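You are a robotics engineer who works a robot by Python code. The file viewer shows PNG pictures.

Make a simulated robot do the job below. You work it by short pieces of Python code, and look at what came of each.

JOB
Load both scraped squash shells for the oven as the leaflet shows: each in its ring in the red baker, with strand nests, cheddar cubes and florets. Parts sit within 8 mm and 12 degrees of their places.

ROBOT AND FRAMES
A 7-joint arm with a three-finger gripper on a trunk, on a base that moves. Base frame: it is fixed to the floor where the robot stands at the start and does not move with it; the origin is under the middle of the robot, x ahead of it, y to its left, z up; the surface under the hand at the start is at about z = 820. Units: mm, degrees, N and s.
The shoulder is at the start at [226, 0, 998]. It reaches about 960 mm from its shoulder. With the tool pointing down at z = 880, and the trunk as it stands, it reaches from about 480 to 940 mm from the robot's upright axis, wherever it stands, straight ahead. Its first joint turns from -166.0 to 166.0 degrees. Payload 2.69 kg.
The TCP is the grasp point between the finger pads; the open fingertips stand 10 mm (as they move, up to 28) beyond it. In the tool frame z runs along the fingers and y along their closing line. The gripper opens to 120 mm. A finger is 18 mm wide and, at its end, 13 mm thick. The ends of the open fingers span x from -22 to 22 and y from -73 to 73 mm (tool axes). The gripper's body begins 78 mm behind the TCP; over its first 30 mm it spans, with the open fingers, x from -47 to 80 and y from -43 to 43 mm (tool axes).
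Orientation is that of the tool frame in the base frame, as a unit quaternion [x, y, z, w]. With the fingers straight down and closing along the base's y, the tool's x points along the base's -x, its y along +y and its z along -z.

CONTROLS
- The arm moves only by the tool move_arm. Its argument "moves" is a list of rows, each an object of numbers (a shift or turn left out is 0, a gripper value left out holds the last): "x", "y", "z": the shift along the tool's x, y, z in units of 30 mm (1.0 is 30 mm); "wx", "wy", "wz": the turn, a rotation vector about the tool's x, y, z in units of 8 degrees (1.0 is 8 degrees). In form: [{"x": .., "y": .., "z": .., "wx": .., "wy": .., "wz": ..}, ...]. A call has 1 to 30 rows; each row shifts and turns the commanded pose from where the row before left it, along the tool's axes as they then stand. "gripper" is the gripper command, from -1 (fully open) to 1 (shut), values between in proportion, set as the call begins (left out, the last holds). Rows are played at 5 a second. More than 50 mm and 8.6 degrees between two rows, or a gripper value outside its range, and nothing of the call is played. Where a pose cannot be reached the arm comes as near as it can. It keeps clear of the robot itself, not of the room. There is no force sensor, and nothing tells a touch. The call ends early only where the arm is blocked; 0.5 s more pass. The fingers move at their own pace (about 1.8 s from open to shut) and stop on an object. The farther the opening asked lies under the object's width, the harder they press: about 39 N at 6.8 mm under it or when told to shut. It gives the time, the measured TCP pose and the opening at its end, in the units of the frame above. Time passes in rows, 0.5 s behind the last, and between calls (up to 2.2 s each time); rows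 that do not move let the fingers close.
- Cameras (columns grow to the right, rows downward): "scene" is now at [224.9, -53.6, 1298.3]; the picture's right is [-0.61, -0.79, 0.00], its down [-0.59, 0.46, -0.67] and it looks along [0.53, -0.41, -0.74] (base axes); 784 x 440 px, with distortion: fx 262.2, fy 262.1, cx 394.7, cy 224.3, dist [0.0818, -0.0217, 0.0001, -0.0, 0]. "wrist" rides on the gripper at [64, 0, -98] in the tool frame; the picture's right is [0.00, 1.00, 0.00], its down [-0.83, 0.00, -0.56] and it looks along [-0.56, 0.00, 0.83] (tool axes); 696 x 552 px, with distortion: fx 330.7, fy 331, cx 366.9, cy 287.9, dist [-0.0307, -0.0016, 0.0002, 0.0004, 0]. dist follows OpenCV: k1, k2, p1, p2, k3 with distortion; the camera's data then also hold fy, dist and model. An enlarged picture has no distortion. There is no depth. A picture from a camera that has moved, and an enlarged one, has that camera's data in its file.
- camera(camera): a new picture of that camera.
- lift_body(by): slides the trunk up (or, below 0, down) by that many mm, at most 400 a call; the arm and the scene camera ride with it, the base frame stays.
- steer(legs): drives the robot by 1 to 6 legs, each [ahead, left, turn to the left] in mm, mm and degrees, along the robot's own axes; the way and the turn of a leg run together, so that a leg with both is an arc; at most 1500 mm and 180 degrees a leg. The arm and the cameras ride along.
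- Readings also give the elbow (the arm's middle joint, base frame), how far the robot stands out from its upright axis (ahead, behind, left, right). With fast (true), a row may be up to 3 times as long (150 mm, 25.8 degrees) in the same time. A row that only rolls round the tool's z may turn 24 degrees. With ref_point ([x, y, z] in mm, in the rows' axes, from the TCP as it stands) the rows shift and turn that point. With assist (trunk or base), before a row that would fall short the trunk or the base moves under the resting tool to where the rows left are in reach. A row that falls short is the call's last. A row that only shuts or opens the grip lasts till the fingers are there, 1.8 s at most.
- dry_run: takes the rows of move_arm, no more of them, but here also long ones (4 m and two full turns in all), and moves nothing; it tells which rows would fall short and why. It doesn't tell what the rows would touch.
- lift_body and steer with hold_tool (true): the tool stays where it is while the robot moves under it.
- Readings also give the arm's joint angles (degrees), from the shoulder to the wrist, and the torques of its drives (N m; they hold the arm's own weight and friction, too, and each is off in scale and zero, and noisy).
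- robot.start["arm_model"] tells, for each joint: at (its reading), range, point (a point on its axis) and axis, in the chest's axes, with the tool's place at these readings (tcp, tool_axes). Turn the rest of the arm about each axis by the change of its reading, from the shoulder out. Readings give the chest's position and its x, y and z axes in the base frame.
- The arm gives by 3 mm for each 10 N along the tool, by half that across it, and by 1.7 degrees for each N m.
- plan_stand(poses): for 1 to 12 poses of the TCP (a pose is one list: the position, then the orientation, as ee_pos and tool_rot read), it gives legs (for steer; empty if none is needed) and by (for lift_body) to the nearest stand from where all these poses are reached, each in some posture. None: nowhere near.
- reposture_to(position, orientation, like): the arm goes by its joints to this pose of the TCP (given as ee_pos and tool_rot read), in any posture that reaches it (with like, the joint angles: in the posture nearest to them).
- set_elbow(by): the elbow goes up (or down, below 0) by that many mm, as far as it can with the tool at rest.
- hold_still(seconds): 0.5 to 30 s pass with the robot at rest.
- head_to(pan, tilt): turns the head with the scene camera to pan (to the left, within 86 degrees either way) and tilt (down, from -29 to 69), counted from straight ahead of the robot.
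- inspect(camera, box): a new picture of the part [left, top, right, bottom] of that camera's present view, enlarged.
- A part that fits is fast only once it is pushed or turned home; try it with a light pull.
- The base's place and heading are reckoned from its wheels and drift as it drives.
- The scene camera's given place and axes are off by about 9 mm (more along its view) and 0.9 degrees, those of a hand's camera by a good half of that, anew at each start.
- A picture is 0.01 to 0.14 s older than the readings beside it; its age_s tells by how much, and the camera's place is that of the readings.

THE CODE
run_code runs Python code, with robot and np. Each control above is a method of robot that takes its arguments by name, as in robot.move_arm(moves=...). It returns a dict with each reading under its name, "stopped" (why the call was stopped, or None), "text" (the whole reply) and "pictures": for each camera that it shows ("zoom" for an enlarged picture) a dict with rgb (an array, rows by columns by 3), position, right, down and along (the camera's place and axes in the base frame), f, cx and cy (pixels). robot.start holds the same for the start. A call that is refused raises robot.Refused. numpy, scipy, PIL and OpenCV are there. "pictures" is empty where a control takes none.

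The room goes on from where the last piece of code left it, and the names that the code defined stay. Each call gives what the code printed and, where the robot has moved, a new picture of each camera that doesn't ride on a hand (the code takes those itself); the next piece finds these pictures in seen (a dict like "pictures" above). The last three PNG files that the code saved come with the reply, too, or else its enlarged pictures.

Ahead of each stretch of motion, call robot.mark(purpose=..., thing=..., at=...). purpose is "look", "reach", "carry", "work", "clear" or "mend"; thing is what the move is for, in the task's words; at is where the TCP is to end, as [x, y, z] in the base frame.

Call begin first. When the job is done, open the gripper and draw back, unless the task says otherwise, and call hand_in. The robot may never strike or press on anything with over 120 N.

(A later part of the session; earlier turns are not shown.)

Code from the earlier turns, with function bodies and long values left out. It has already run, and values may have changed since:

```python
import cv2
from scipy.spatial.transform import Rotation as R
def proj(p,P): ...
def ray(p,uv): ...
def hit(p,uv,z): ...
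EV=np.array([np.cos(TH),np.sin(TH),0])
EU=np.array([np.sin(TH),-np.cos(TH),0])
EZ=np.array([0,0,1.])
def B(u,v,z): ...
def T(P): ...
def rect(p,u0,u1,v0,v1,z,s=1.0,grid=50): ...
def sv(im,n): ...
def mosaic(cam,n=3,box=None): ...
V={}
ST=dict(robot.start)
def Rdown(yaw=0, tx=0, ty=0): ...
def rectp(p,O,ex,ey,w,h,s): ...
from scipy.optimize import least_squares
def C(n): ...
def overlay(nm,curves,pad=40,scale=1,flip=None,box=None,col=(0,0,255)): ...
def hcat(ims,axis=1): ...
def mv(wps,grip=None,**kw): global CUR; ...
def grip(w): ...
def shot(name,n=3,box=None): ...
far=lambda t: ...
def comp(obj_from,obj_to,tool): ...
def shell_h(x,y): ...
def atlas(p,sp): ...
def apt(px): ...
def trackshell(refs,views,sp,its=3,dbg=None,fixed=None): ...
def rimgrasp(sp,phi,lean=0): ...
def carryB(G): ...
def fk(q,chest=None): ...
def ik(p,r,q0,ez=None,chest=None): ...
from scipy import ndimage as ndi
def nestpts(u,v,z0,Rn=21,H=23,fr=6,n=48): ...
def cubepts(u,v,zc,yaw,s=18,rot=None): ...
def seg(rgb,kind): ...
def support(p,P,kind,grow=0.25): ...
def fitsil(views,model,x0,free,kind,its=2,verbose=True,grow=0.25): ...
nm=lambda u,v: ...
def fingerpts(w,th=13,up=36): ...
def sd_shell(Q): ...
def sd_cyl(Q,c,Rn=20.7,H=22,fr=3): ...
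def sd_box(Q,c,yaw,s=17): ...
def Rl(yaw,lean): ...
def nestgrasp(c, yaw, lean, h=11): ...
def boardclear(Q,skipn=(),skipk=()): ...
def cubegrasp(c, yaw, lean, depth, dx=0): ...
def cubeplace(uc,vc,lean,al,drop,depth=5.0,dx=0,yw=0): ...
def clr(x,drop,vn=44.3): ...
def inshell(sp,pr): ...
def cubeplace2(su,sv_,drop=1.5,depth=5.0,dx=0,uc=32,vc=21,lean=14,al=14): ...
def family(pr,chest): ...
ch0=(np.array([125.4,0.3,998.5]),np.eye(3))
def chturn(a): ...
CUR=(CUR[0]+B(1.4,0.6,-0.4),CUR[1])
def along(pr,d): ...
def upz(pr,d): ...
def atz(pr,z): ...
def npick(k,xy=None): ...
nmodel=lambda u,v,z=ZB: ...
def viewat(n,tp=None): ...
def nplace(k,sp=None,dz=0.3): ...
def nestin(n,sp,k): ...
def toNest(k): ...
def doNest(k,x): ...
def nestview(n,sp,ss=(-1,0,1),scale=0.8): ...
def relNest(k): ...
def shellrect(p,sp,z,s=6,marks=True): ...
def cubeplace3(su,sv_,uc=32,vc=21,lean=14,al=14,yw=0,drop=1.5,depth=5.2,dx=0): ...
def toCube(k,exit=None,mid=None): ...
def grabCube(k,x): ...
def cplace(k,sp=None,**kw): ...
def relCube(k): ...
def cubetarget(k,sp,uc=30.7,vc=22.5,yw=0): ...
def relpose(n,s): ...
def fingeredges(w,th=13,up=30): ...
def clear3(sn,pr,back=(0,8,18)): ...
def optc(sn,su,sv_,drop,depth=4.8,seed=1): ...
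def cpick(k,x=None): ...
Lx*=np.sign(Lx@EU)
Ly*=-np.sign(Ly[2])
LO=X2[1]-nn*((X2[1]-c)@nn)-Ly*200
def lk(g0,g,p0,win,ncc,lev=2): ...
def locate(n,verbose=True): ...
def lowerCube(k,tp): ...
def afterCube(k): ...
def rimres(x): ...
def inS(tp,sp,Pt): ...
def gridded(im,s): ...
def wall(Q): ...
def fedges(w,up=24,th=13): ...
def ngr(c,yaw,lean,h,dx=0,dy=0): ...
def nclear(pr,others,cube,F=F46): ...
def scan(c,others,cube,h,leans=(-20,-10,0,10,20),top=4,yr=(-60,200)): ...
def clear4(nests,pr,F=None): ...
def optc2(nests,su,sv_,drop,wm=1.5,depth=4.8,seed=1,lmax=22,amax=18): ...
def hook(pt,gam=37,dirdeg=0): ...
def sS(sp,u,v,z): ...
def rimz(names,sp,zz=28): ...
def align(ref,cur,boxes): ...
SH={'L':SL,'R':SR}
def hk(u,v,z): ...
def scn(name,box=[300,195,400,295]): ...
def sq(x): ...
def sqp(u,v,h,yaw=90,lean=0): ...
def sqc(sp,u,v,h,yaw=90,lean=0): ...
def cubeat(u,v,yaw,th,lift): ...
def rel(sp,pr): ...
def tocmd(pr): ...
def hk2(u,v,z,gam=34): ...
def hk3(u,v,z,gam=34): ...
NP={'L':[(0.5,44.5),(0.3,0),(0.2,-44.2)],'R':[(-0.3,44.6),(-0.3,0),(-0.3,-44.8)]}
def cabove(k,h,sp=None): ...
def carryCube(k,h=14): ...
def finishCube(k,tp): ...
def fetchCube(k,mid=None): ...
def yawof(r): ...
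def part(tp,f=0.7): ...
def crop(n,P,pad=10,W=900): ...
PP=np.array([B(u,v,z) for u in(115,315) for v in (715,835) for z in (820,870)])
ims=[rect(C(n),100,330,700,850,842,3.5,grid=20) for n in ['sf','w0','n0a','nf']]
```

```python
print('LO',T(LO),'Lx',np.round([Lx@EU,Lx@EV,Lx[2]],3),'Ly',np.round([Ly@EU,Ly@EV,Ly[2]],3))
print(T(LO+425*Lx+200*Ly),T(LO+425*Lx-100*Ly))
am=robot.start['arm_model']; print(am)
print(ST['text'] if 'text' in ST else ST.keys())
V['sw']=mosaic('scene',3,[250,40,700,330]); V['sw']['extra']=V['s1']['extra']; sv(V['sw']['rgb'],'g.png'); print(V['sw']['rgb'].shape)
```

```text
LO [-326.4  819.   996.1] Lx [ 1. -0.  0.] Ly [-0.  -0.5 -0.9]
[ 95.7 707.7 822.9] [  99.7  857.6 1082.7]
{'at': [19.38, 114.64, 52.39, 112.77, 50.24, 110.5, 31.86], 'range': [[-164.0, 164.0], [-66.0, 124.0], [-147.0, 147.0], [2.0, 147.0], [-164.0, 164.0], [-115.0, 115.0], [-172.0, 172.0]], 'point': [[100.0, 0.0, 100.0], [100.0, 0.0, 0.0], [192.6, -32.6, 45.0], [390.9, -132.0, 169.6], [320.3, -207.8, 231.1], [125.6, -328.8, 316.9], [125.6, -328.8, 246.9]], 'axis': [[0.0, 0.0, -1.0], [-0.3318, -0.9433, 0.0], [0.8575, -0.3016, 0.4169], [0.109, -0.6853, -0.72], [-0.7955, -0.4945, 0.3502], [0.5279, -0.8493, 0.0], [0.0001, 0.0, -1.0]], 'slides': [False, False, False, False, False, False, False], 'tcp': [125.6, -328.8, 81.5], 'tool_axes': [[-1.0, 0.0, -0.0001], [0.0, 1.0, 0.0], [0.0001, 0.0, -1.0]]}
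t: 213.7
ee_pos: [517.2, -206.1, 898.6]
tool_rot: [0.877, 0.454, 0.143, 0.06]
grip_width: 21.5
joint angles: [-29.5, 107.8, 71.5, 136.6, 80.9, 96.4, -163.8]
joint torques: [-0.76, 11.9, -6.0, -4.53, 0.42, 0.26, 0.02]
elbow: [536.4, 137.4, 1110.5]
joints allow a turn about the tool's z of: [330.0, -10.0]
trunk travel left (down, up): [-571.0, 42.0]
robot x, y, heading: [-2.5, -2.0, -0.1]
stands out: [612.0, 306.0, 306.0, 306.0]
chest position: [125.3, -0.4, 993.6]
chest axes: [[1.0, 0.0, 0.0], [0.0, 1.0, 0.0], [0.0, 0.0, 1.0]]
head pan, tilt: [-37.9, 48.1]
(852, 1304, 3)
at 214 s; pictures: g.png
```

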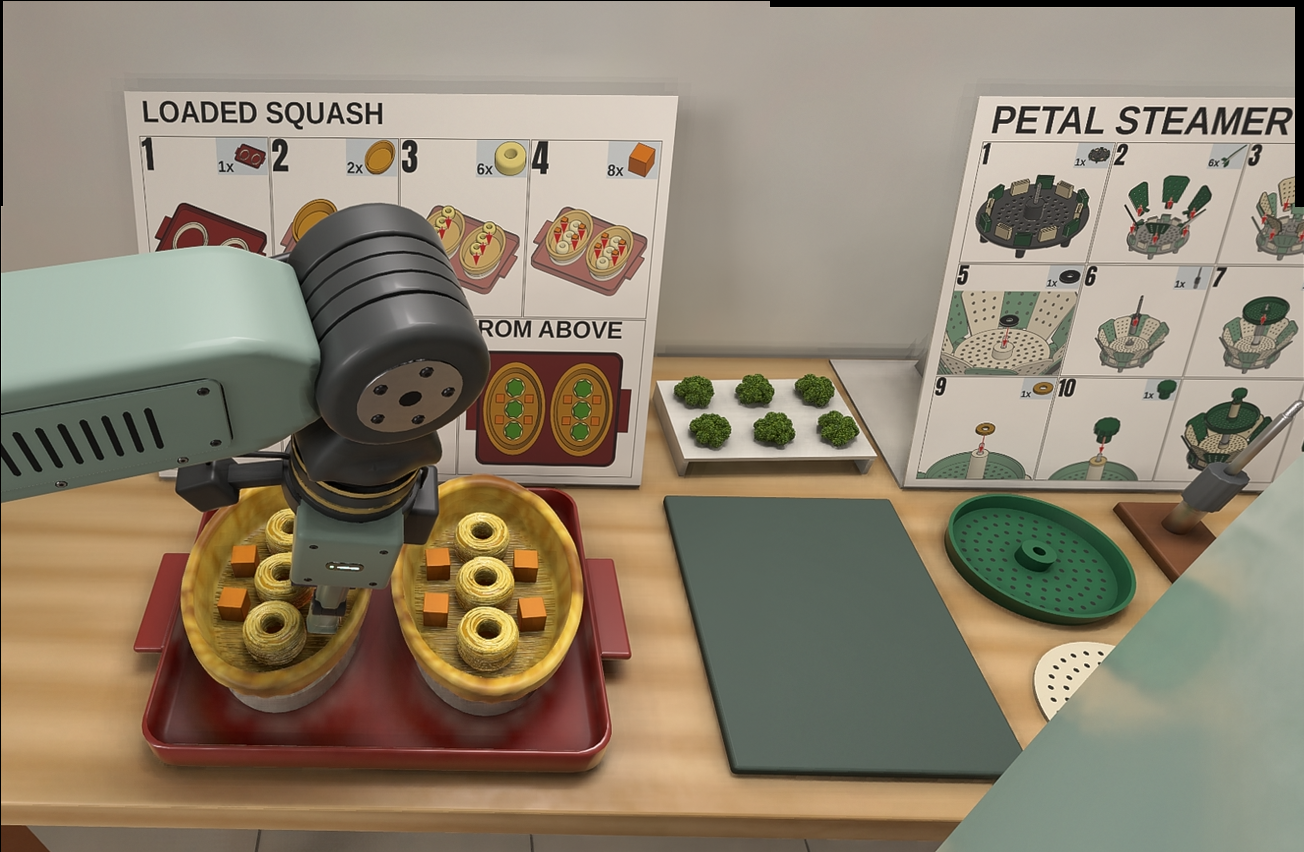

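```python
print([(n,V[n].get('grip')) for n in V if V[n].get('cam')=='wrist' and V[n].get('grip') and V[n]['grip']>30])
print([n for n in V if V[n].get('cam')=='scene' and 'tool' in V[n]])
def toolrect(p,tp,ax,off,a0,a1,z0,z1,s=4):
    ex=tp[1].apply([0,1,0] if ax=='y' else [1,0,0]); en=tp[1].apply([1,0,0] if ax=='y' else [0,1,0]); ez=tp[1].apply([0,0,1])
    im=rectp(p,tp[0]+en*off+ex*a0+ez*z0,ex,ez,a1-a0,z1-z0,s)[0].copy(); ov=im.copy()
    for a in range(int(np.ceil(a0/10))*10,a1,10):
        cv2.line(ov,(int((a-a0)*s),0),(int((a-a0)*s),im.shape[0]),(0,255,255),1)
    for z in range(int(np.ceil(z0/10))*10,z1,10):
        cv2.line(ov,(0,int((z-z0)*s)),(im.shape[1],int((z-z0)*s)),(0,255,255),1)
    im=cv2.addWeighted(ov,0.3,im,0.7,0)
    for a in range(int(np.ceil(a0/20))*20,a1,20): cv2.putText(im,'%d'%a,(int((a-a0)*s)+2,12),0,0.4,(255,0,0),1)
    for z in range(int(np.ceil(z0/20))*20,z1,20): cv2.putText(im,'%d'%z,(2,int((z-z0)*s)-2),0,0.4,(255,0,0),1)
    return im
a=toolrect(C('sw'),CUR,'x',0,-110,130,-300,40,2.5)
b=toolrect(viewat('n0a',CUR),CUR,'y',9,-80,0,-80,35,6); c=toolrect(viewat('n0a',CUR),CUR,'y',22,0,80,-80,35,6)
sv(hcat([a,b,c]),'g.png'); print(V['n0a']['grip'])
```

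```text
[('n0b', 39.4), ('n0c', 39.4), ('n0d', 39.4), ('n0e', 44.3), ('na', 44.7), ('nb', 40.3), ('nd1', 39.8), ('nd2', 39.4), ('nd3', 40.0), ('nd4', 39.2), ('nf', 44.7), ('nd5', 40.3), ('m1', 34.3), ('q1', 33.3), ('q2', 33.3)]
[]
27.5
at 214 s; pictures: g.png
```

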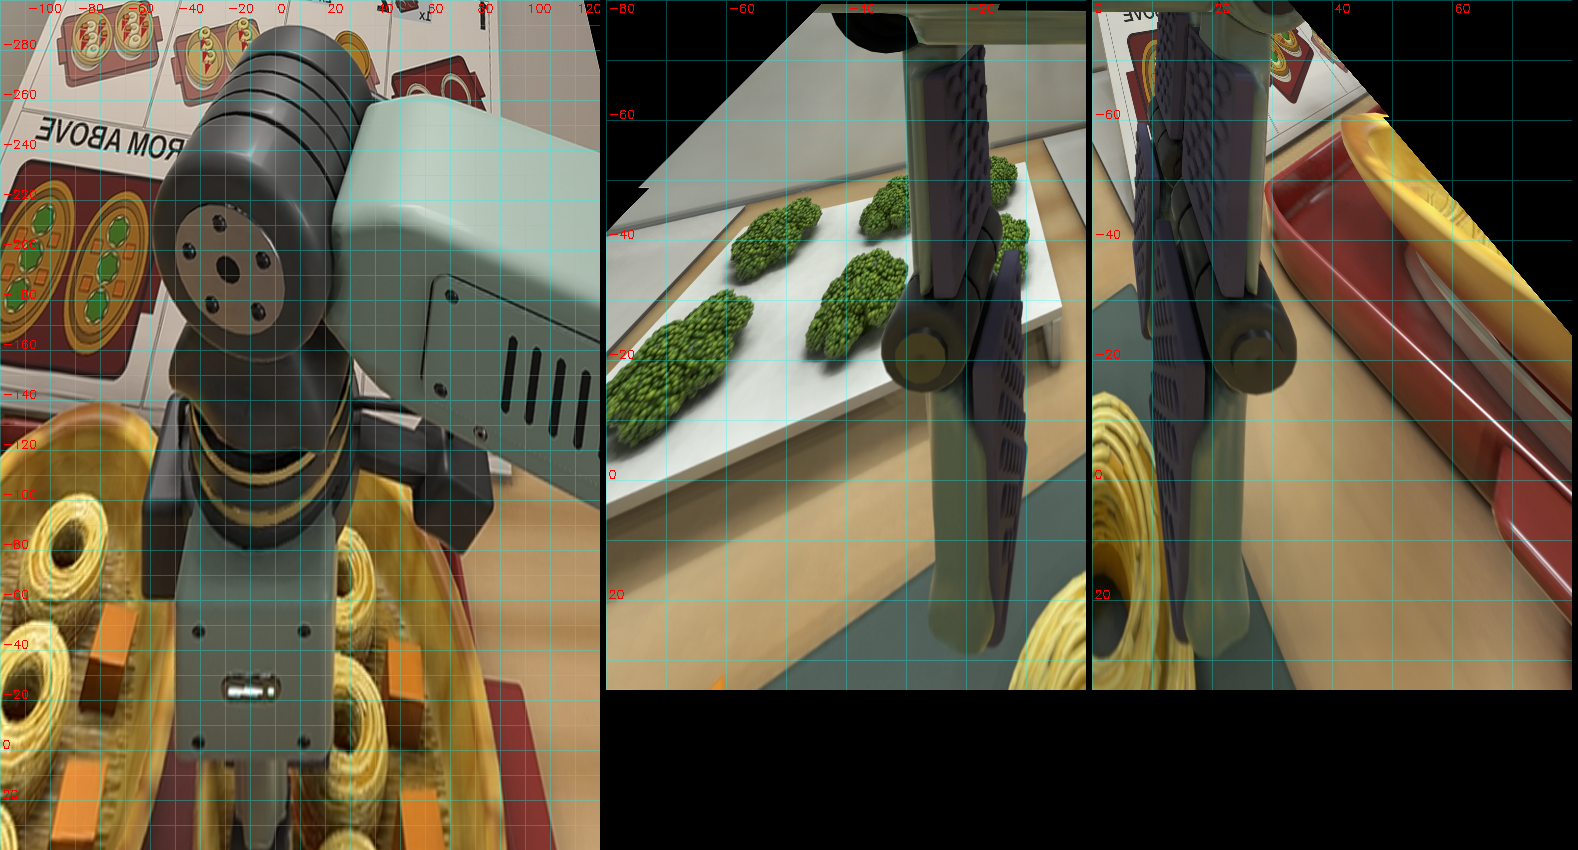

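```python
def edgeplane(n,a,b):
    p=C(n); nn=np.cross(ray(p,a)[0],ray(p,b)[0]); nn/=np.linalg.norm(nn); return nn,nn@p['position']
print('bottom',T(hit(C('sw'),(905,484),824)) if True else 0)
ims=[]
for n in ['sw','w0','n0a','nf']:
    O=LO+600*Lx-120*Ly
    im=rectp(C(n),O,Lx,Ly,110,340,3)[0].copy()
    for x in range(0,110,10): cv2.line(im,(x*3,0),(x*3,1020),(0,255,255),1) if x%20==0 else None
    ims.append(im)
print(T(O),T(O+330*Ly))
sv(hcat(ims),'g.png')
RC=np.array([211.3,778.3]);a=np.radians(1.1)
FL=[RC+np.array([[np.cos(a),-np.sin(a)],[np.sin(a),np.cos(a)]])@[i*55.5,j*27.75] for j in(-1,1) for i in(-1,0,1)]
th,ph=np.meshgrid(np.linspace(0,2*np.pi,36,endpoint=False),np.linspace(-np.pi/2,np.pi/2,13))
def crownpts(u,v,z,a=17.5,ct=11,cb=5):
    s=np.sin(ph).ravel(); c=np.cos(ph).ravel()
    return B(u,v,z)+(a*c*np.cos(th).ravel())[:,None]*EU+(a*c*np.sin(th).ravel())[:,None]*EV+(np.where(s>0,ct,cb)*s)[:,None]*EZ
for i,f in enumerate(FL):
    vs=[C(n) for n in {0:['sf','w0','nf'][:2],1:['sf','n0a'],2:['sf','n0a'],3:['sf','w0'],4:['sf'],5:['sf','n0a']}[i]]
    print(np.round(f,1),end=' '); fitsil(vs,crownpts,[*f,849,17.5,11,5],[2,3,4],'floret',grow=0.1)
```

```text
bottom [[320.5 707.4 824. ]]
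[ 274.9  863.  1100.1] [270.5 698.1 814.3]
[156.3 749.5] [156.3, 749.5, 847.4, 17.7, 15.0, 5.0] views 2 med [0.74, 0.71]
[211.8 750.6] [211.8, 750.6, 847.1, 17.1, 17.1, 5.0] views 2 med [0.39, 0.53]
[267.3 751.6] [267.3, 751.6, 848.1, 17.5, 13.6, 5.0] views 2 med [0.78, 1.31]
[155.3 805. ] [155.3, 805.0, 846.7, 17.5, 17.2, 5.0] views 2 med [0.69, 0.89]
[210.8 806. ] [210.8, 806.0, 846.5, 16.7, 18.2, 5.0] views 1 med [0.41]
[266.3 807.1] [266.3, 807.1, 848.3, 16.9, 14.7, 5.0] views 2 med [0.73, 1.23]
at 214 s; pictures: g.png
```

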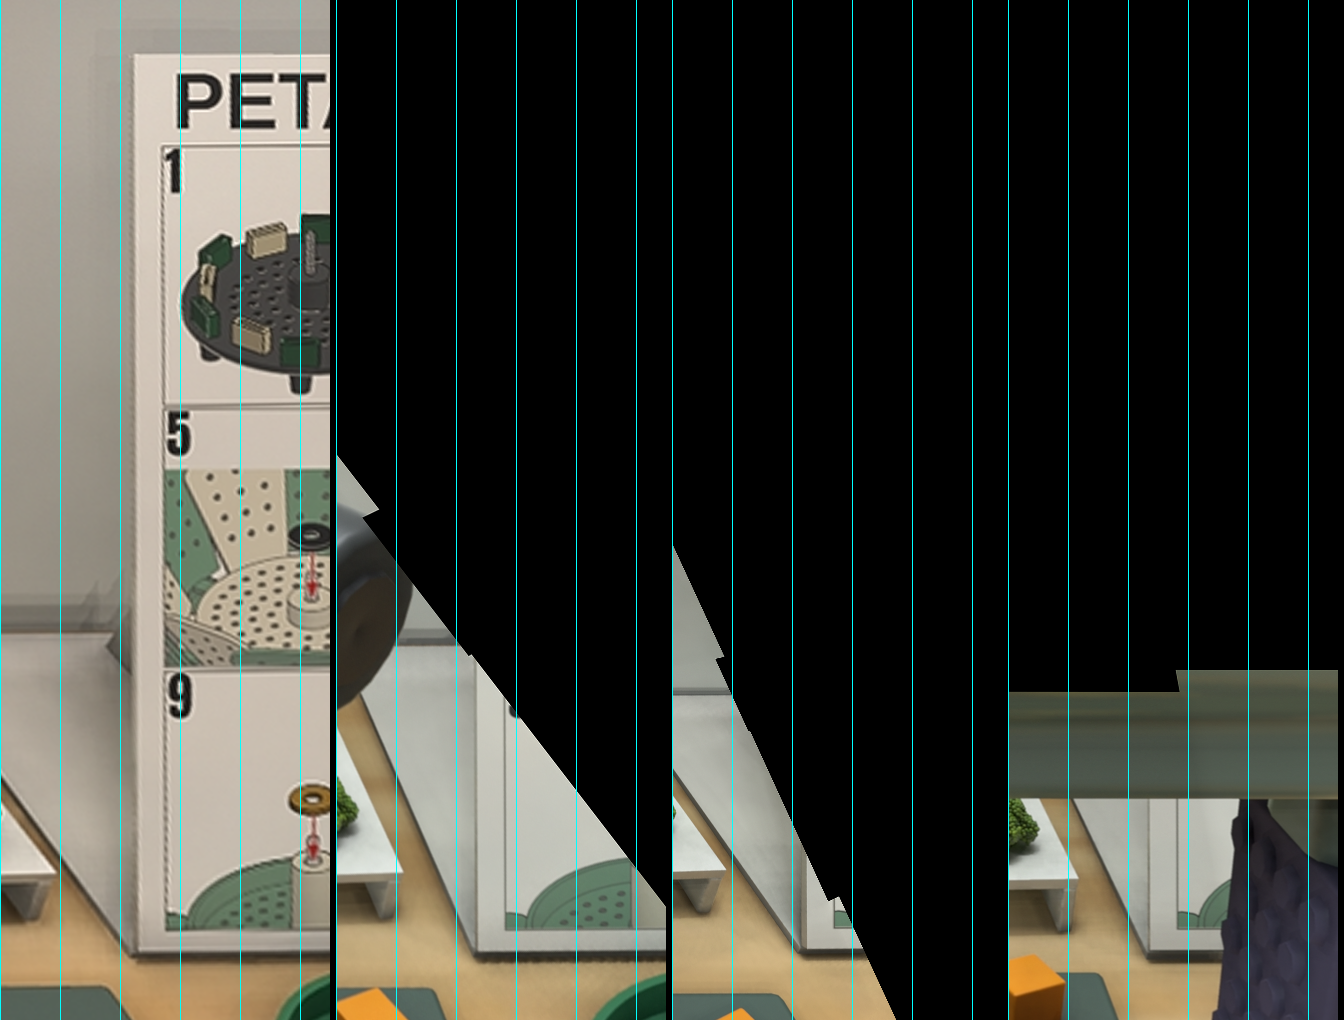

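```python
chN=(np.array(ST['chest position']),np.array(ST['chest axes']).T); print(chN[0],ch0[0])
TIP=np.array([0,0,27.5])
def Rf(L,S=0,yaw=180):   # hand top leans L toward the robot (-v) and S toward -u
    return R.from_rotvec(np.radians(L)*EU)*R.from_rotvec(-np.radians(S)*EV)*Rdown(yaw)
print(T(Rf(10,3).apply([0,0,-100])))
def fpose(i,L,S=0,zt=846,yaw=180):
    r=Rf(L,S,yaw); return B(*FL[i],zt)-r.apply(TIP),r
def j4(pr,ch,ez=1100):
    q,e=ik(pr[0],pr[1],np.array([30,110,90,70,65,90,-60.]),ez,ch); return (np.round(q).astype(int).tolist(),round(e,1))
for i in range(6):
    for L,S in((0,0),(4,1),(7,2),(10,2.7),(13,3.5)):
        print(i,L,j4(fpose(i,L,S),chN),j4(upz(fpose(i,L,S),45),chN))
```

```text
[125.3  -0.4 993.6] [125.4   0.3 998.5]
[ -5.2 -17.3  98.3]
0 0 ([35, 108, 101, 62, 69, 89, -56], np.float64(0.0)) ([36, 107, 93, 58, 74, 97, -56], np.float64(0.0))
0 4 ([32, 108, 98, 68, 73, 87, -60], np.float64(0.0)) ([32, 107, 90, 65, 77, 94, -59], np.float64(0.0))
0 7 ([30, 108, 97, 73, 76, 84, -63], np.float64(0.0)) ([30, 107, 89, 69, 79, 92, -62], np.float64(0.0))
0 10 ([28, 108, 95, 77, 79, 82, -65], np.float64(0.0)) ([28, 107, 88, 74, 82, 90, -64], np.float64(0.0))
0 13 ([26, 108, 95, 81, 83, 80, -68], np.float64(0.0)) ([26, 107, 87, 78, 84, 88, -66], np.float64(0.0))
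1 0 ([46, 109, 108, 50, 64, 89, -54], np.float64(0.0)) ([47, 108, 98, 45, 71, 97, -54], np.float64(0.0))
1 4 ([42, 108, 103, 58, 70, 86, -59], np.float64(0.0)) ([43, 108, 94, 54, 76, 94, -58], np.float64(0.0))
1 7 ([39, 108, 101, 63, 74, 84, -62], np.float64(0.0)) ([40, 107, 92, 60, 79, 92, -61], np.float64(0.0))
1 10 ([37, 108, 99, 68, 78, 82, -65], np.float64(0.0)) ([38, 107, 91, 65, 82, 90, -64], np.float64(0.0))
1 13 ([35, 108, 98, 72, 81, 80, -68], np.float64(0.0)) ([36, 107, 90, 69, 84, 88, -67], np.float64(0.0))
2 0 ([64, 112, 143, 30, 34, 87, -44], np.float64(0.0)) ([74, 113, 180, 20, 0, 93, -35], np.float64(0.3))
2 4 ([55, 110, 115, 43, 61, 85, -54], np.float64(0.0)) ([56, 109, 104, 37, 70, 93, -53], np.float64(0.0))
2 7 ([51, 109, 109, 50, 69, 83, -59], np.float64(0.0)) ([51, 108, 99, 46, 76, 91, -58], np.float64(0.0))
2 10 ([48, 109, 105, 56, 74, 81, -63], np.float64(0.0)) ([48, 108, 96, 52, 80, 89, -62], np.float64(0.0))
2 13 ([45, 108, 103, 61, 78, 80, -66], np.float64(0.0)) ([46, 108, 94, 58, 83, 87, -65], np.float64(0.0))
3 0 ([47, 110, 121, 38, 53, 88, -41], np.float64(0.0)) ([48, 109, 111, 32, 63, 96, -40], np.float64(0.0))
3 4 ([40, 109, 109, 49, 65, 85, -47], np.float64(0.0)) ([41, 108, 99, 44, 73, 93, -47], np.float64(0.0))
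3 7 ([37, 109, 105, 55, 70, 83, -51], np.float64(0.0)) ([38, 108, 96, 51, 77, 91, -50], np.float64(0.0))
3 10 ([34, 108, 102, 61, 75, 81, -55], np.float64(0.0)) ([35, 108, 94, 57, 80, 88, -54], np.float64(0.0))
3 13 ([32, 108, 101, 66, 78, 78, -58], np.float64(0.0)) ([32, 107, 92, 63, 82, 86, -56], np.float64(0.0))
4 0 ([67, 110, 180, 22, 0, 87, -29], np.float64(5.3)) ([67, 111, 180, 16, 0, 92, -29], np.float64(8.8))
4 4 ([56, 111, 135, 33, 43, 83, -40], np.float64(0.0)) ([59, 111, 135, 23, 43, 90, -37], np.float64(0.0))
4 7 ([49, 110, 116, 42, 61, 82, -48], np.float64(0.0)) ([50, 109, 106, 37, 70, 90, -47], np.float64(0.0))
4 10 ([45, 109, 110, 50, 69, 80, -53], np.float64(0.0)) ([46, 108, 100, 45, 76, 88, -51], np.float64(0.0))
4 13 ([42, 109, 106, 56, 74, 78, -57], np.float64(0.0)) ([42, 108, 97, 52, 80, 85, -55], np.float64(0.0))
5 0 ([71, 107, 180, 17, 0, 85, -33], np.float64(21.1)) ([71, 109, 180, 14, 0, 88, -33], np.float64(25.6))
5 4 ([72, 109, 180, 19, 1, 82, -33], np.float64(11.1)) ([72, 110, 180, 15, 1, 87, -33], np.float64(15.2))
5 7 ([72, 111, 180, 23, 2, 79, -34], np.float64(4.1)) ([72, 111, 180, 17, 2, 85, -33], np.float64(7.2))
5 10 ([64, 112, 146, 31, 36, 77, -42], np.float64(0.0)) ([72, 113, 180, 20, 3, 82, -34], np.float64(0.2))
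5 13 ([55, 110, 121, 41, 62, 76, -52], np.float64(0.0)) ([56, 109, 110, 35, 71, 84, -50], np.float64(0.0))
at 214 s; pictures: none, as the robot has not moved
```

```python
def rackedges(u,v,z,yaw,a=166.5,b=111.3,n=40):
    c,s=np.cos(np.radians(yaw)),np.sin(np.radians(yaw)); ex=c*EU+s*EV; ey=-s*EU+c*EV; O=B(u,v,z); t=np.linspace(-0.48,0.48,n)[:,None]
    P=np.concatenate([O+t*a*ex-b/2*ey,O+t*a*ex+b/2*ey,O+t*b*ey-a/2*ex,O+t*b*ey+a/2*ex])
    N=np.concatenate([np.tile(d,(n,1)) for d in(-ey,ey,-ex,ex)]); return P,N
def rackobs(p,x,rng=3.0):
    P,N=rackedges(*x); ts=np.arange(-rng-1.5,rng+1.5,0.1); H,W=p['rgb'].shape[:2]; g=cv2.GaussianBlur(p['rgb'][...,2].astype(np.float32),(0,0),1.0); out=[]
    for i,(a,nv) in enumerate(zip(P,N)):
        if (a-p['position'])@p['along']<20: continue
        q=proj(p,a+ts[:,None]*nv)
        if q.min()<2 or q[:,0].max()>W-3 or q[:,1].max()>H-3: continue
        pr=ndi.map_coordinates(g,[q[:,1],q[:,0]],order=1); d=-(pr[4:]-pr[:-4]); d[:13]=0; d[-13:]=0
        if d.max()<3: continue
        j=np.nonzero(d>0.55*d.max())[0][0]
        while j+1<len(d) and d[j+1]>d[j]: j+=1
        ins=pr[max(j-8,0)]
        if ins<0.6*np.percentile(g[::8,::8],98) or ins-pr[j+10]<12 or pr[j+10]<5: continue
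        out.append((i,q[j+2]))
    return out
def fitrack(views,x0,free,verbose=True,rng=3.5):
    x=np.array(x0,float)
    for it in range(2):
        obs=[(p,rackobs(p,x,rng if it==0 else 1.5)) for p in views]; obs=[o for o in obs if o[1]]
        def res(y):
            z=x.copy();z[free]=y;P,N=rackedges(*z);r=[]
            for p,o in obs:
                idx=[i for i,_ in o]; d=ray(p,np.array([q for _,q in o])); X=p['position']+d*((z[2]-p['position'][2])/d[:,2:3]); r.append(((X-P[idx])*N[idx]).sum(1))
            return np.r_[np.concatenate(r),(y-np.array(x0)[free])*0.1]
        o=least_squares(res,x[free],loss='cauchy',f_scale=0.3);x[free]=o.x
    if verbose: print('rack',np.round(x,2).tolist(),[np.bincount([i//40 for i,_ in ob],minlength=4).tolist() for p,ob in obs],'med %.2f'%np.median(np.abs(o.fun)))
    return x
RK=fitrack([C(n) for n in('sf','s10','w0','n0a','nf')],[211.3,778.3,842,1.1,166.5,111.3],[0,1,2,3,4,5])
for n in('sf','s10','w0','n0a','nf'): fitrack([C(n)],RK,[0,1])
def holes(x):
    a=np.radians(x[3]); return [x[:2]+np.array([[np.cos(a),-np.sin(a)],[np.sin(a),np.cos(a)]])@[i*RK[4]/3,j*RK[5]/4] for j in(-1,1) for i in(-1,0,1)]
FL=holes(RK); print(np.round(FL,1))
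# wall
print('table far edge / wall foot', T(hit(C('sw'),(750,357),820)))
```

```text
rack [211.17, 779.4, 840.97, 1.13, 167.66, 111.71] [[40, 21, 40, 39], [40, 21, 40, 40], [19, 7, 40, 33], [28, 10, 40, 40], [40, 0, 29, 26]] med 0.29
rack [211.18, 779.27, 840.97, 1.13, 167.66, 111.71] [[40, 21, 40, 39]] med 0.10
rack [211.15, 779.2, 840.97, 1.13, 167.66, 111.71] [[40, 21, 40, 40]] med 0.11
rack [212.12, 779.56, 840.97, 1.13, 167.66, 111.71] [[19, 7, 40, 33]] med 0.10
rack [210.87, 780.3, 840.97, 1.13, 167.66, 111.71] [[28, 9, 40, 40]] med 0.12
rack [212.34, 781.23, 840.97, 1.13, 167.66, 111.71] [[40, 0, 29, 26]] med 0.19
[[155.8 750.4]
 [211.7 751.5]
 [267.6 752.6]
 [154.7 806.2]
 [210.6 807.3]
 [266.5 808.4]]
table far edge / wall foot [[241.8 903.3 820. ]]
at 214 s; pictures: none, as the robot has not moved
```

```python
FPLAN=[(0,0,'L',2),(0,0,'R',2),(5,1.3,'L',1),(6,1.6,'L',0),(8,2.1,'R',1),(13,3.5,'R',0)]
def fgrasp(i,c,zr):
    L,S=FPLAN[i][:2]; r=Rf(L,S); zt=zr+max(2.2,1.2+22*np.sin(np.radians(L))-18*np.sin(np.radians(S)))
    z0=zr+6.0                     # crown's widest level lies on the hand's mid plane
    ax=r.apply([0,0,1]); tip=B(c[0],c[1],z0)+ax*(zt-z0)/ax[2]
    return tip-r.apply(TIP),r
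def toFloret(i,via=True):
    g=fgrasp(i,FL[i],841.5); robot.mark(purpose='reach',thing='floret %d'%(i+1),at=g[0].tolist())
    pre=along(g,-30); a=along(g,-72)
    w=[(B(min(FL[i][0]-25,190),FL[i][1]-62,968),g[1],50),(*a,30),pre]
    mv(w,grip=43.5,acc=2.5,endslow=2.5,wmax=8.4)
    n='fa%d'%i; shot(n,3); x=fitrack([viewat(n)],RK,[0,1,2]); c=holes(x)[i]
    y=fitsil([viewat(n)],crownpts,[*c,x[2]+6.3,17.4,16,5],[0,1],'floret',grow=0.1); print('hole',np.round(c,1))
    sv(overlay(viewat(n),[crownpts(*c,x[2]+6.3,17.4,16,5)[6*36:7*36],rackedges(*x)[0]],scale=1,pad=60),'c.png')
    return x,y
robot.mark(purpose='clear',thing='cheddar cube 8',at=upz(CUR,40)[0].tolist())
mv([upz(CUR,40)],acc=1.5,endslow=1.0)
x,y=toFloret(0)
```

```text
t 214.5 uvz [-159.4  535.5  939.7] grip 21.6 stopped None err [0.3 0.3 0.3] rot err [0.04, -0.21, 0.1]
  joints [-29.6, 109.4, 65.9, 133.3, 76.2, 99.7, -161.6] elbow [-437.5  332.3 1128.2] torq [-0.42, 11.98, -5.99, -5.44, 0.38, 0.35, 0.01]
t 218.1 uvz [155.8 749.8 900.2] grip 43.3 stopped None err [-0.1 -0.5 -1. ] rot err [0.04, 0.11, -0.02]
  joints [35.3, 101.6, 84.9, 59.3, 82.6, 100.4, -57.5] elbow [-123.   532.2 1067.7] torq [-1.25, 23.91, -6.72, -1.28, 0.08, -0.06, 0.01]
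rack [211.55, 780.3, 840.56, 1.13, 167.66, 111.71] [[24, 0, 32, 26]] med 0.00
[155.5, 751.1, 846.9, 17.4, 16.0, 5.0] views 1 med [0.43]
hole [156.2 751.3]
at 218 s; pictures: scene, c.png
```

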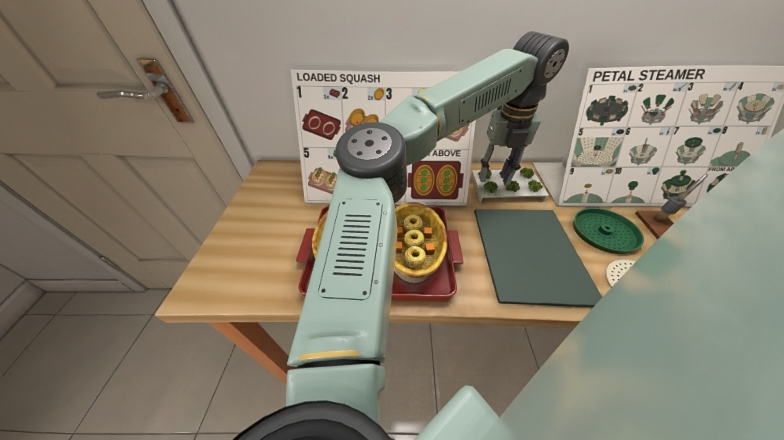

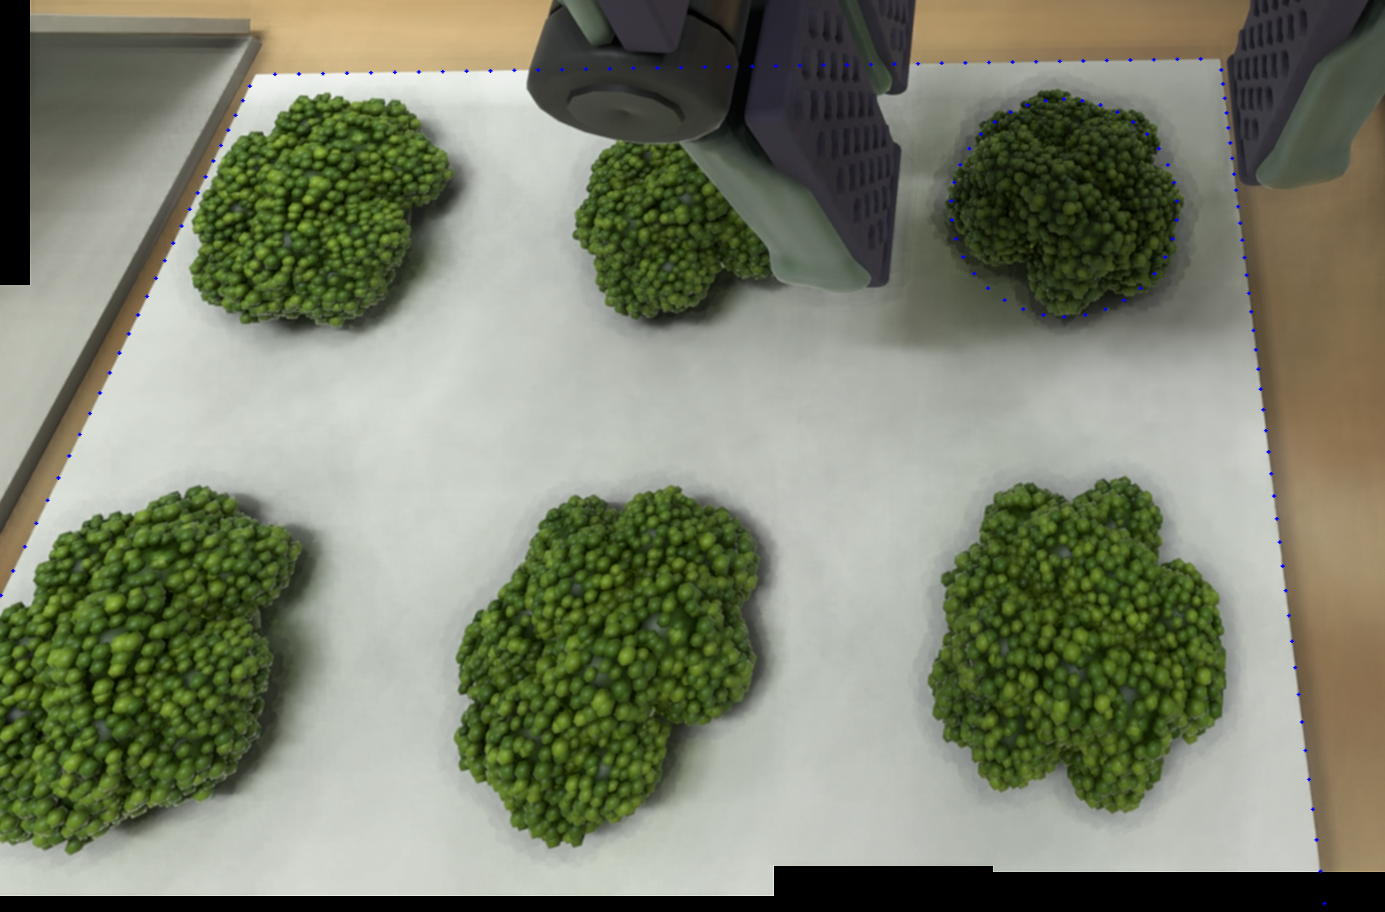

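```python
FBOX=[270,170,470,350]
FH={}
def crownhit(p,uv,c,axis_R=None):
    # points on the crown's dome (centre c, upright) seen at pixels uv
    d=ray(p,uv); S=np.array([1/16.8,1/16.8,1/15.0]); o=(p['position']-c)*S; dd=d*S
    a=(dd*dd).sum(1); b=dd@o; disc=b*b-a*(o@o-1); t=(-b-np.sqrt(np.maximum(disc,0)))/a
    return p['position']+d*t[:,None],disc>0.15*a
def trackfl(n0,n1,c_tool,R0,verbose=True):
    # rigid motion of the crown in the hand between two wrist pictures; R0: the tool's orientation at n0
    I=(np.zeros(3),R0); p0=viewat(n0,I); p1=viewat(n1,I); c=R0.apply(c_tool)
    ex=p0['right'];ey=p0['down'];O=c+EZ*6-24*ex-24*ey;s=8
    g=[cv2.cvtColor(rectp(p,O,ex,ey,48,48,s)[0],cv2.COLOR_RGB2GRAY).astype(np.float32) for p in(p0,p1)]
    def nn(a):
        a=np.log(a+8); a=cv2.GaussianBlur(a,(0,0),1.2)-cv2.GaussianBlur(a,(0,0),7); a/=np.sqrt(cv2.GaussianBlur(a*a,(0,0),14))+1e-3; return np.clip(a*45+128,0,255).astype(np.uint8)
    g=[nn(a) for a in g]; X,Y=np.meshgrid(np.arange(64,330,14),np.arange(64,330,14)); A=[];Bq=[]
    for x0,y0 in zip(X.ravel(),Y.ravel()):
        t=g[0][y0-14:y0+15,x0-14:x0+15]; w=g[1][y0-50:y0+51,x0-50:x0+51]
        m=cv2.matchTemplate(w,t,cv2.TM_CCOEFF_NORMED); _,mx,_,l=cv2.minMaxLoc(m)
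        if mx>0.62 and 0<l[0]<72 and 0<l[1]<72:
            sub=lambda a,b,c_:0.5*(a-c_)/(a-2*b+c_-1e-9)
            A.append((x0,y0)); Bq.append((x0+l[0]-36+sub(*m[l[1],l[0]-1:l[0]+2]),y0+l[1]-36+sub(*m[l[1]-1:l[1]+2,l[0]])))
    A=np.array(A,float);Bq=np.array(Bq,float)
    ua=proj(p0,O+A[:,:1]/s*ex+A[:,1:]/s*ey); ub=proj(p1,O+Bq[:,:1]/s*ex+Bq[:,1:]/s*ey)
    P,ok=crownhit(p0,ua,c); P=P[ok];ub=ub[ok]; k=np.linalg.norm(c-p0['position'])/p1['f']
    def res(x): return np.r_[((proj(p1,c+x[:3]+R.from_rotvec(np.radians(x[3:])).apply(P-c))-ub)*k).ravel(),x[2]*0.05,x[3:5]*0.01]
    o=least_squares(res,np.zeros(6),loss='soft_l1',f_scale=0.3); o=least_squares(res,o.x,loss='cauchy',f_scale=0.08); x=o.x
    tipd=x[:3]+R.from_rotvec(np.radians(x[3:])).apply(-19*EZ)+19*EZ
    if verbose: print('track',n0,n1,len(P),'shift',T(x[:3]),'turn',T(x[3:]),'stem tip shift',T(tipd),'med %.2f'%np.median(np.abs(o.fun)))
    return x
def grabFloret(i,x,y,w=31):
    c=0.5*(holes(x)[i]+y[:2]); g=fgrasp(i,c,x[2]); mv([g],vmax=11,acc=2.0)
    n='fb%d'%i; shot(n,3); x2=fitrack([viewat(n)],x,[0,1,2]); h=holes(x2)[i]
    y2=fitsil([viewat(n)],crownpts,[*h,x2[2]+6.3,17.4,16,5],[0,1],'floret',grow=0.08)
    ct=CUR[1].inv().apply(B(*h,x2[2]+6.3)-CUR[0]); FH[i]=dict(c=ct,R=CUR[1],zr=x2[2],pose=CUR)
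    print('hole in tool',np.round(ct,1),'crown-hole',np.round(y2[:2]-h,1),'tip above rack %.1f'%((CUR[0]+CUR[1].apply(TIP))[2]-x2[2]))
    grip(w); m='fc%d'%i; shot(m,4,FBOX); trackfl(n,m,ct,CUR[1]); fitrack([viewat(m)],x2,[0,1]) if False else None
    P=crownpts(*h,x2[2]+6.3,17.4,16,5)[6*36:7*36]
    sv(hcat([overlay(viewat(n),[P],scale=1.6,pad=100),overlay(viewat(m),[P],scale=1.2,pad=133)]),'c.png')
grabFloret(0,x,y)
```

```text
t 219.4 uvz [157.1 749.5 871.9] grip 43.3 stopped None err [ 1.2 -1.7  1.6] rot err [0.15, 0.07, -0.02]
  joints [34.6, 99.4, 86.1, 61.3, 83.6, 98.0, -58.5] elbow [-128.5  533.8 1054.7] torq [-1.13, 22.9, -6.76, -1.27, 0.0, -0.05, -0.03]
rack [210.39, 780.91, 838.8, 1.13, 167.66, 111.71] [[27, 0, 23, 3]] med 0.08
[154.2, 752.1, 845.1, 17.4, 16.0, 5.0] views 1 med [0.48]
hole in tool [ 0.7 -0.8 25.2] crown-hole [-0.8  0.2] tip above rack 4.0
t 220.2 uvz [157.  749.5 871.8] grip 36.0 stopped None err [ 1.1 -1.7  1.5] rot err [0.15, 0.07, -0.02]
  joints [34.6, 99.4, 86.1, 61.3, 83.6, 98.0, -58.5] elbow [-128.5  533.8 1054.7] torq [-0.7, 23.68, -6.58, -1.79, -0.02, 0.03, 0.01]
track fb0 fc0 227 shift [ 1.3 -0.1 -0.1] turn [-0.1 -0.2  0.4] stem tip shift [ 1.3 -0.1 -0.1] med 0.01
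at 220 s; pictures: scene, c.png
```

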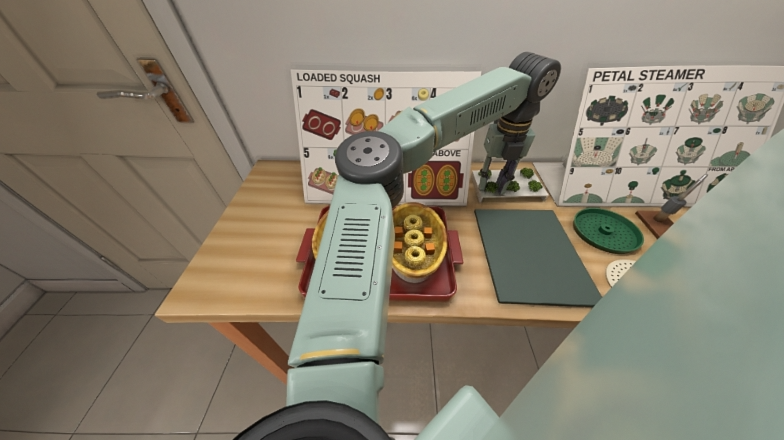

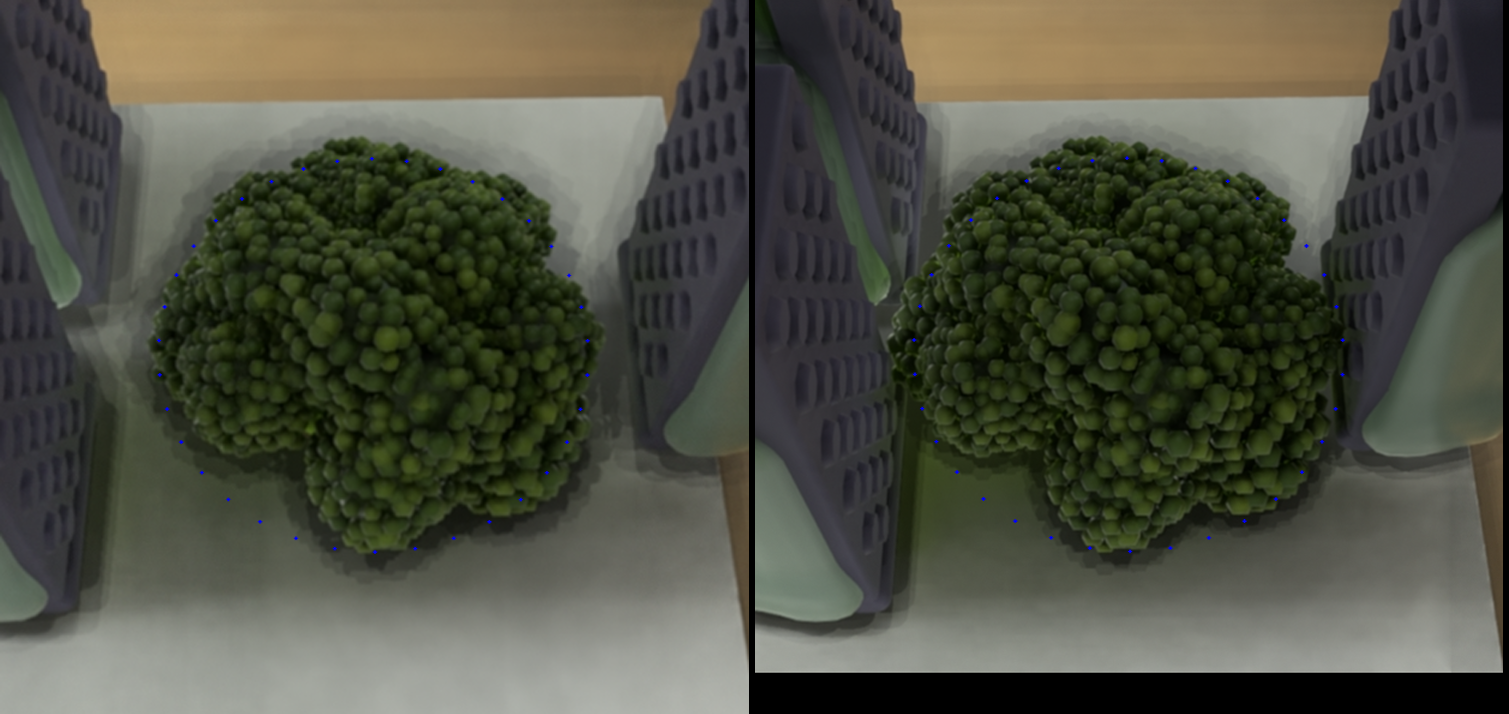

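```python
FH[0]['seat']=FH[0]['R'].inv().apply(FH[0]['R'].apply(FH[0]['c'])-6.3*EZ+B(1.3-0.4,0.0,0))
def fplace(i,h):
    sn,j=FPLAN[i][2:]; n=NP[sn][j]; r=FH[i]['R']
    return sS(SH[sn],n[0],n[1],23.2+h)-r.apply(FH[i]['seat']),r
def stempts(tp,i,Ls=14,r=5.5):
    s=tp[0]+tp[1].apply(FH[i]['seat']); dR=tp[1]*FH[i]['R'].inv(); a=np.linspace(0,2*np.pi,16,endpoint=False)
    return s+dR.apply(r*np.cos(a)[:,None]*EU+r*np.sin(a)[:,None]*EV-Ls*EZ)
def ringS(sn,j,r,z,n=36):
    a=np.linspace(0,2*np.pi,n,endpoint=False); c=NP[sn][j]; return np.array([sS(SH[sn],c[0]+r*np.cos(t),c[1]+r*np.sin(t),z) for t in a])
def lookFloret(i,n):
    sn,j=FPLAN[i][2:]; shot(n,3); tp=locate(n); trackfl('fb%d'%i,n,FH[i]['c'],FH[i]['R'])
    print('seat in shell',inS(tp,SH[sn],FH[i]['seat']),'nest',NP[sn][j])
    c=proj(C('sw'),sS(SH[sn],*NP[sn][j],40))[0]; 
    s0=SCN(sS(SH[sn],*NP[sn][j],38)); V['s'+n]=mosaic('scene',6,[int(s0[0]-30),int(s0[1]-22),int(s0[0]+30),int(s0[1]+22)]); V['s'+n]['extra']=V['s1']['extra']
    a=overlay(viewat(n,tp),[ringS(sn,j,20.6,12),ringS(sn,j,7.5,23.2,16)],scale=1.3,pad=170)
    b=overlay(C('s'+n),[ringS(sn,j,7.5,23.2,16),stempts(tp,i)],scale=4,pad=85)
    sv(hcat([a,b]),'c.png'); return tp
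def SCN(P):
    p=robot.camera(camera='scene')['pictures']['scene']; d=P-np.array(p['position']); x=d@np.array(p['right'])/(d@np.array(p['along'])); y=d@np.array(p['down'])/(d@np.array(p['along']))
    r2=x*x+y*y; k=1+0.0818*r2-0.0217*r2*r2; return np.array([394.7+262.2*x*k,224.3+262.1*y*k])
def carryFloret(i,h=28):
    sn=FPLAN[i][2]; pl=fplace(i,2); b=fplace(i,h); a=fplace(i,58)
    robot.mark(purpose='carry',thing='floret %d to its nest in the %s shell'%(i+1,'left' if sn=='L' else 'right'),at=pl[0].tolist())
    u,v,z=T(CUR[0]); up=upz(CUR,56)
    mv([(*up,26),(B(min(u-30,185),min(v-58,705),z+86),CUR[1],50),(*a,22),b],acc=4,endslow=3.5,wmax=8.4)
    return lookFloret(i,'fd%d'%i)
tp=carryFloret(0)
```

```text
t 223.8 uvz [-195.7  520.2  936.3] grip 36.0 stopped None err [ 0.4 -0.7  1.2] rot err [0.15, 0.07, -0.02]
  joints [-38.2, 106.1, 67.2, 125.8, 63.5, 98.2, -54.6] elbow [-462.9  288.3 1105.4] torq [-0.72, 11.96, -6.43, -4.79, 0.05, -0.03, 0.01]
locate fd0 [81, 11, 0] tool-cmd [-0.   0.6  0.3] cam reading-cmd [-0.  -1.1  1. ] rot [0.16, 0.1, -0.09] sd [0.1, 0.11, 0.17] med 0.17
track fb0 fd0 212 shift [ 1.3 -0.5 -0.7] turn [-0.5 -0.3  0.4] stem tip shift [ 1.4 -0.6 -0.7] med 0.04
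seat in shell [  0.1 -43.6  51.5] nest (0.2, -44.2)
at 224 s; pictures: scene, c.png
```

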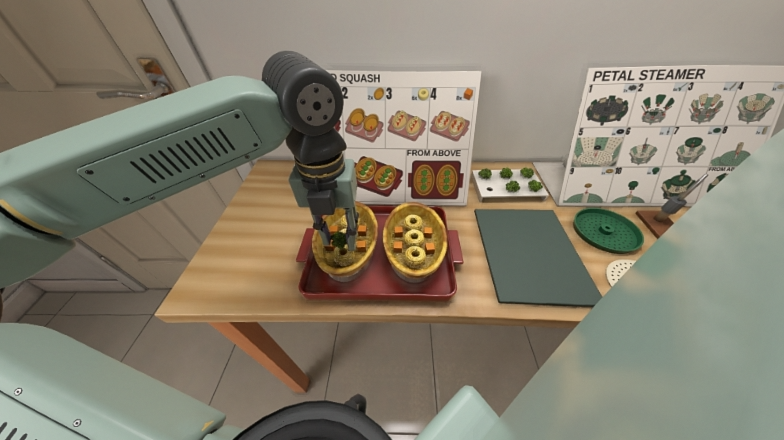

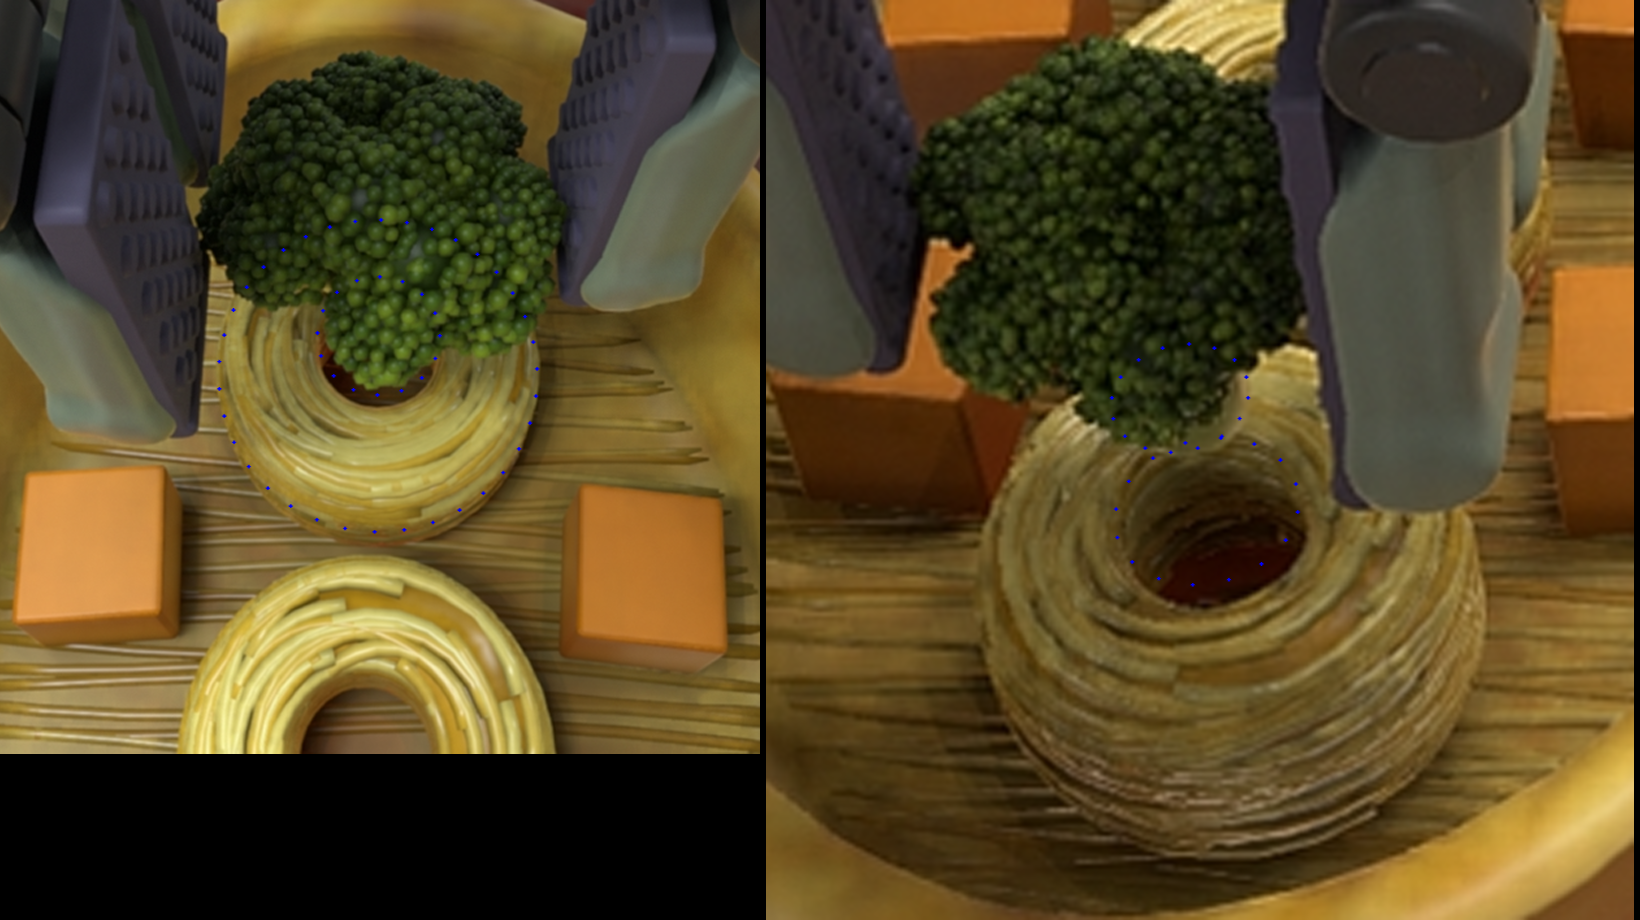

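```python
def lowerFloret(i,tp,f=0.6,h=2.5):
    pl=fplace(i,h); d=f*(tp[0]-CUR[0]); mv([(pl[0]-d,pl[1])],vmax=8,acc=1.5,endslow=2.5)
    return lookFloret(i,'fe%d'%i)
tp=lowerFloret(0,tp)
sn,j=FPLAN[0][2:]; print('clear',np.round(clear4(NP[sn],rel(SH[sn],tp),fedges(42)),1))
V['sr']=mosaic('scene',6,[468,158,560,208]); V['sr']['extra']=V['s1']['extra']; sv(rect(C('sr'),130,190,725,780,841,10,grid=5),'d.png'); print(FL[0])
```

```text
t 225.1 uvz [-196.8  520.8  911.8] grip 36.0 stopped None err [-0.8  0.2  2.4] rot err [0.15, 0.07, -0.02]
  joints [-38.4, 104.6, 70.2, 127.9, 66.4, 96.1, -55.0] elbow [-467.  288. 1094.] torq [-1.39, 12.18, -6.61, -4.21, 0.04, -0.06, 0.01]
locate fe0 [11, 4, 0] tool-cmd [-0.2 -2.7  0.2] cam reading-cmd [-0.2 -1.9  1.7] rot [0.11, 0.0, -0.04] sd [0.2, 0.21, 0.33] med 0.84
track fb0 fe0 217 shift [ 1.3 -0.5 -0.8] turn [-0.4 -0.3  0.4] stem tip shift [ 1.4 -0.6 -0.8] med 0.04
seat in shell [ -0.  -47.2  25.7] nest (0.2, -44.2)
clear [52.5 13.3  5.9  1.2]
[155.8 750.4]
at 225 s; pictures: scene, c.png, d.png
```

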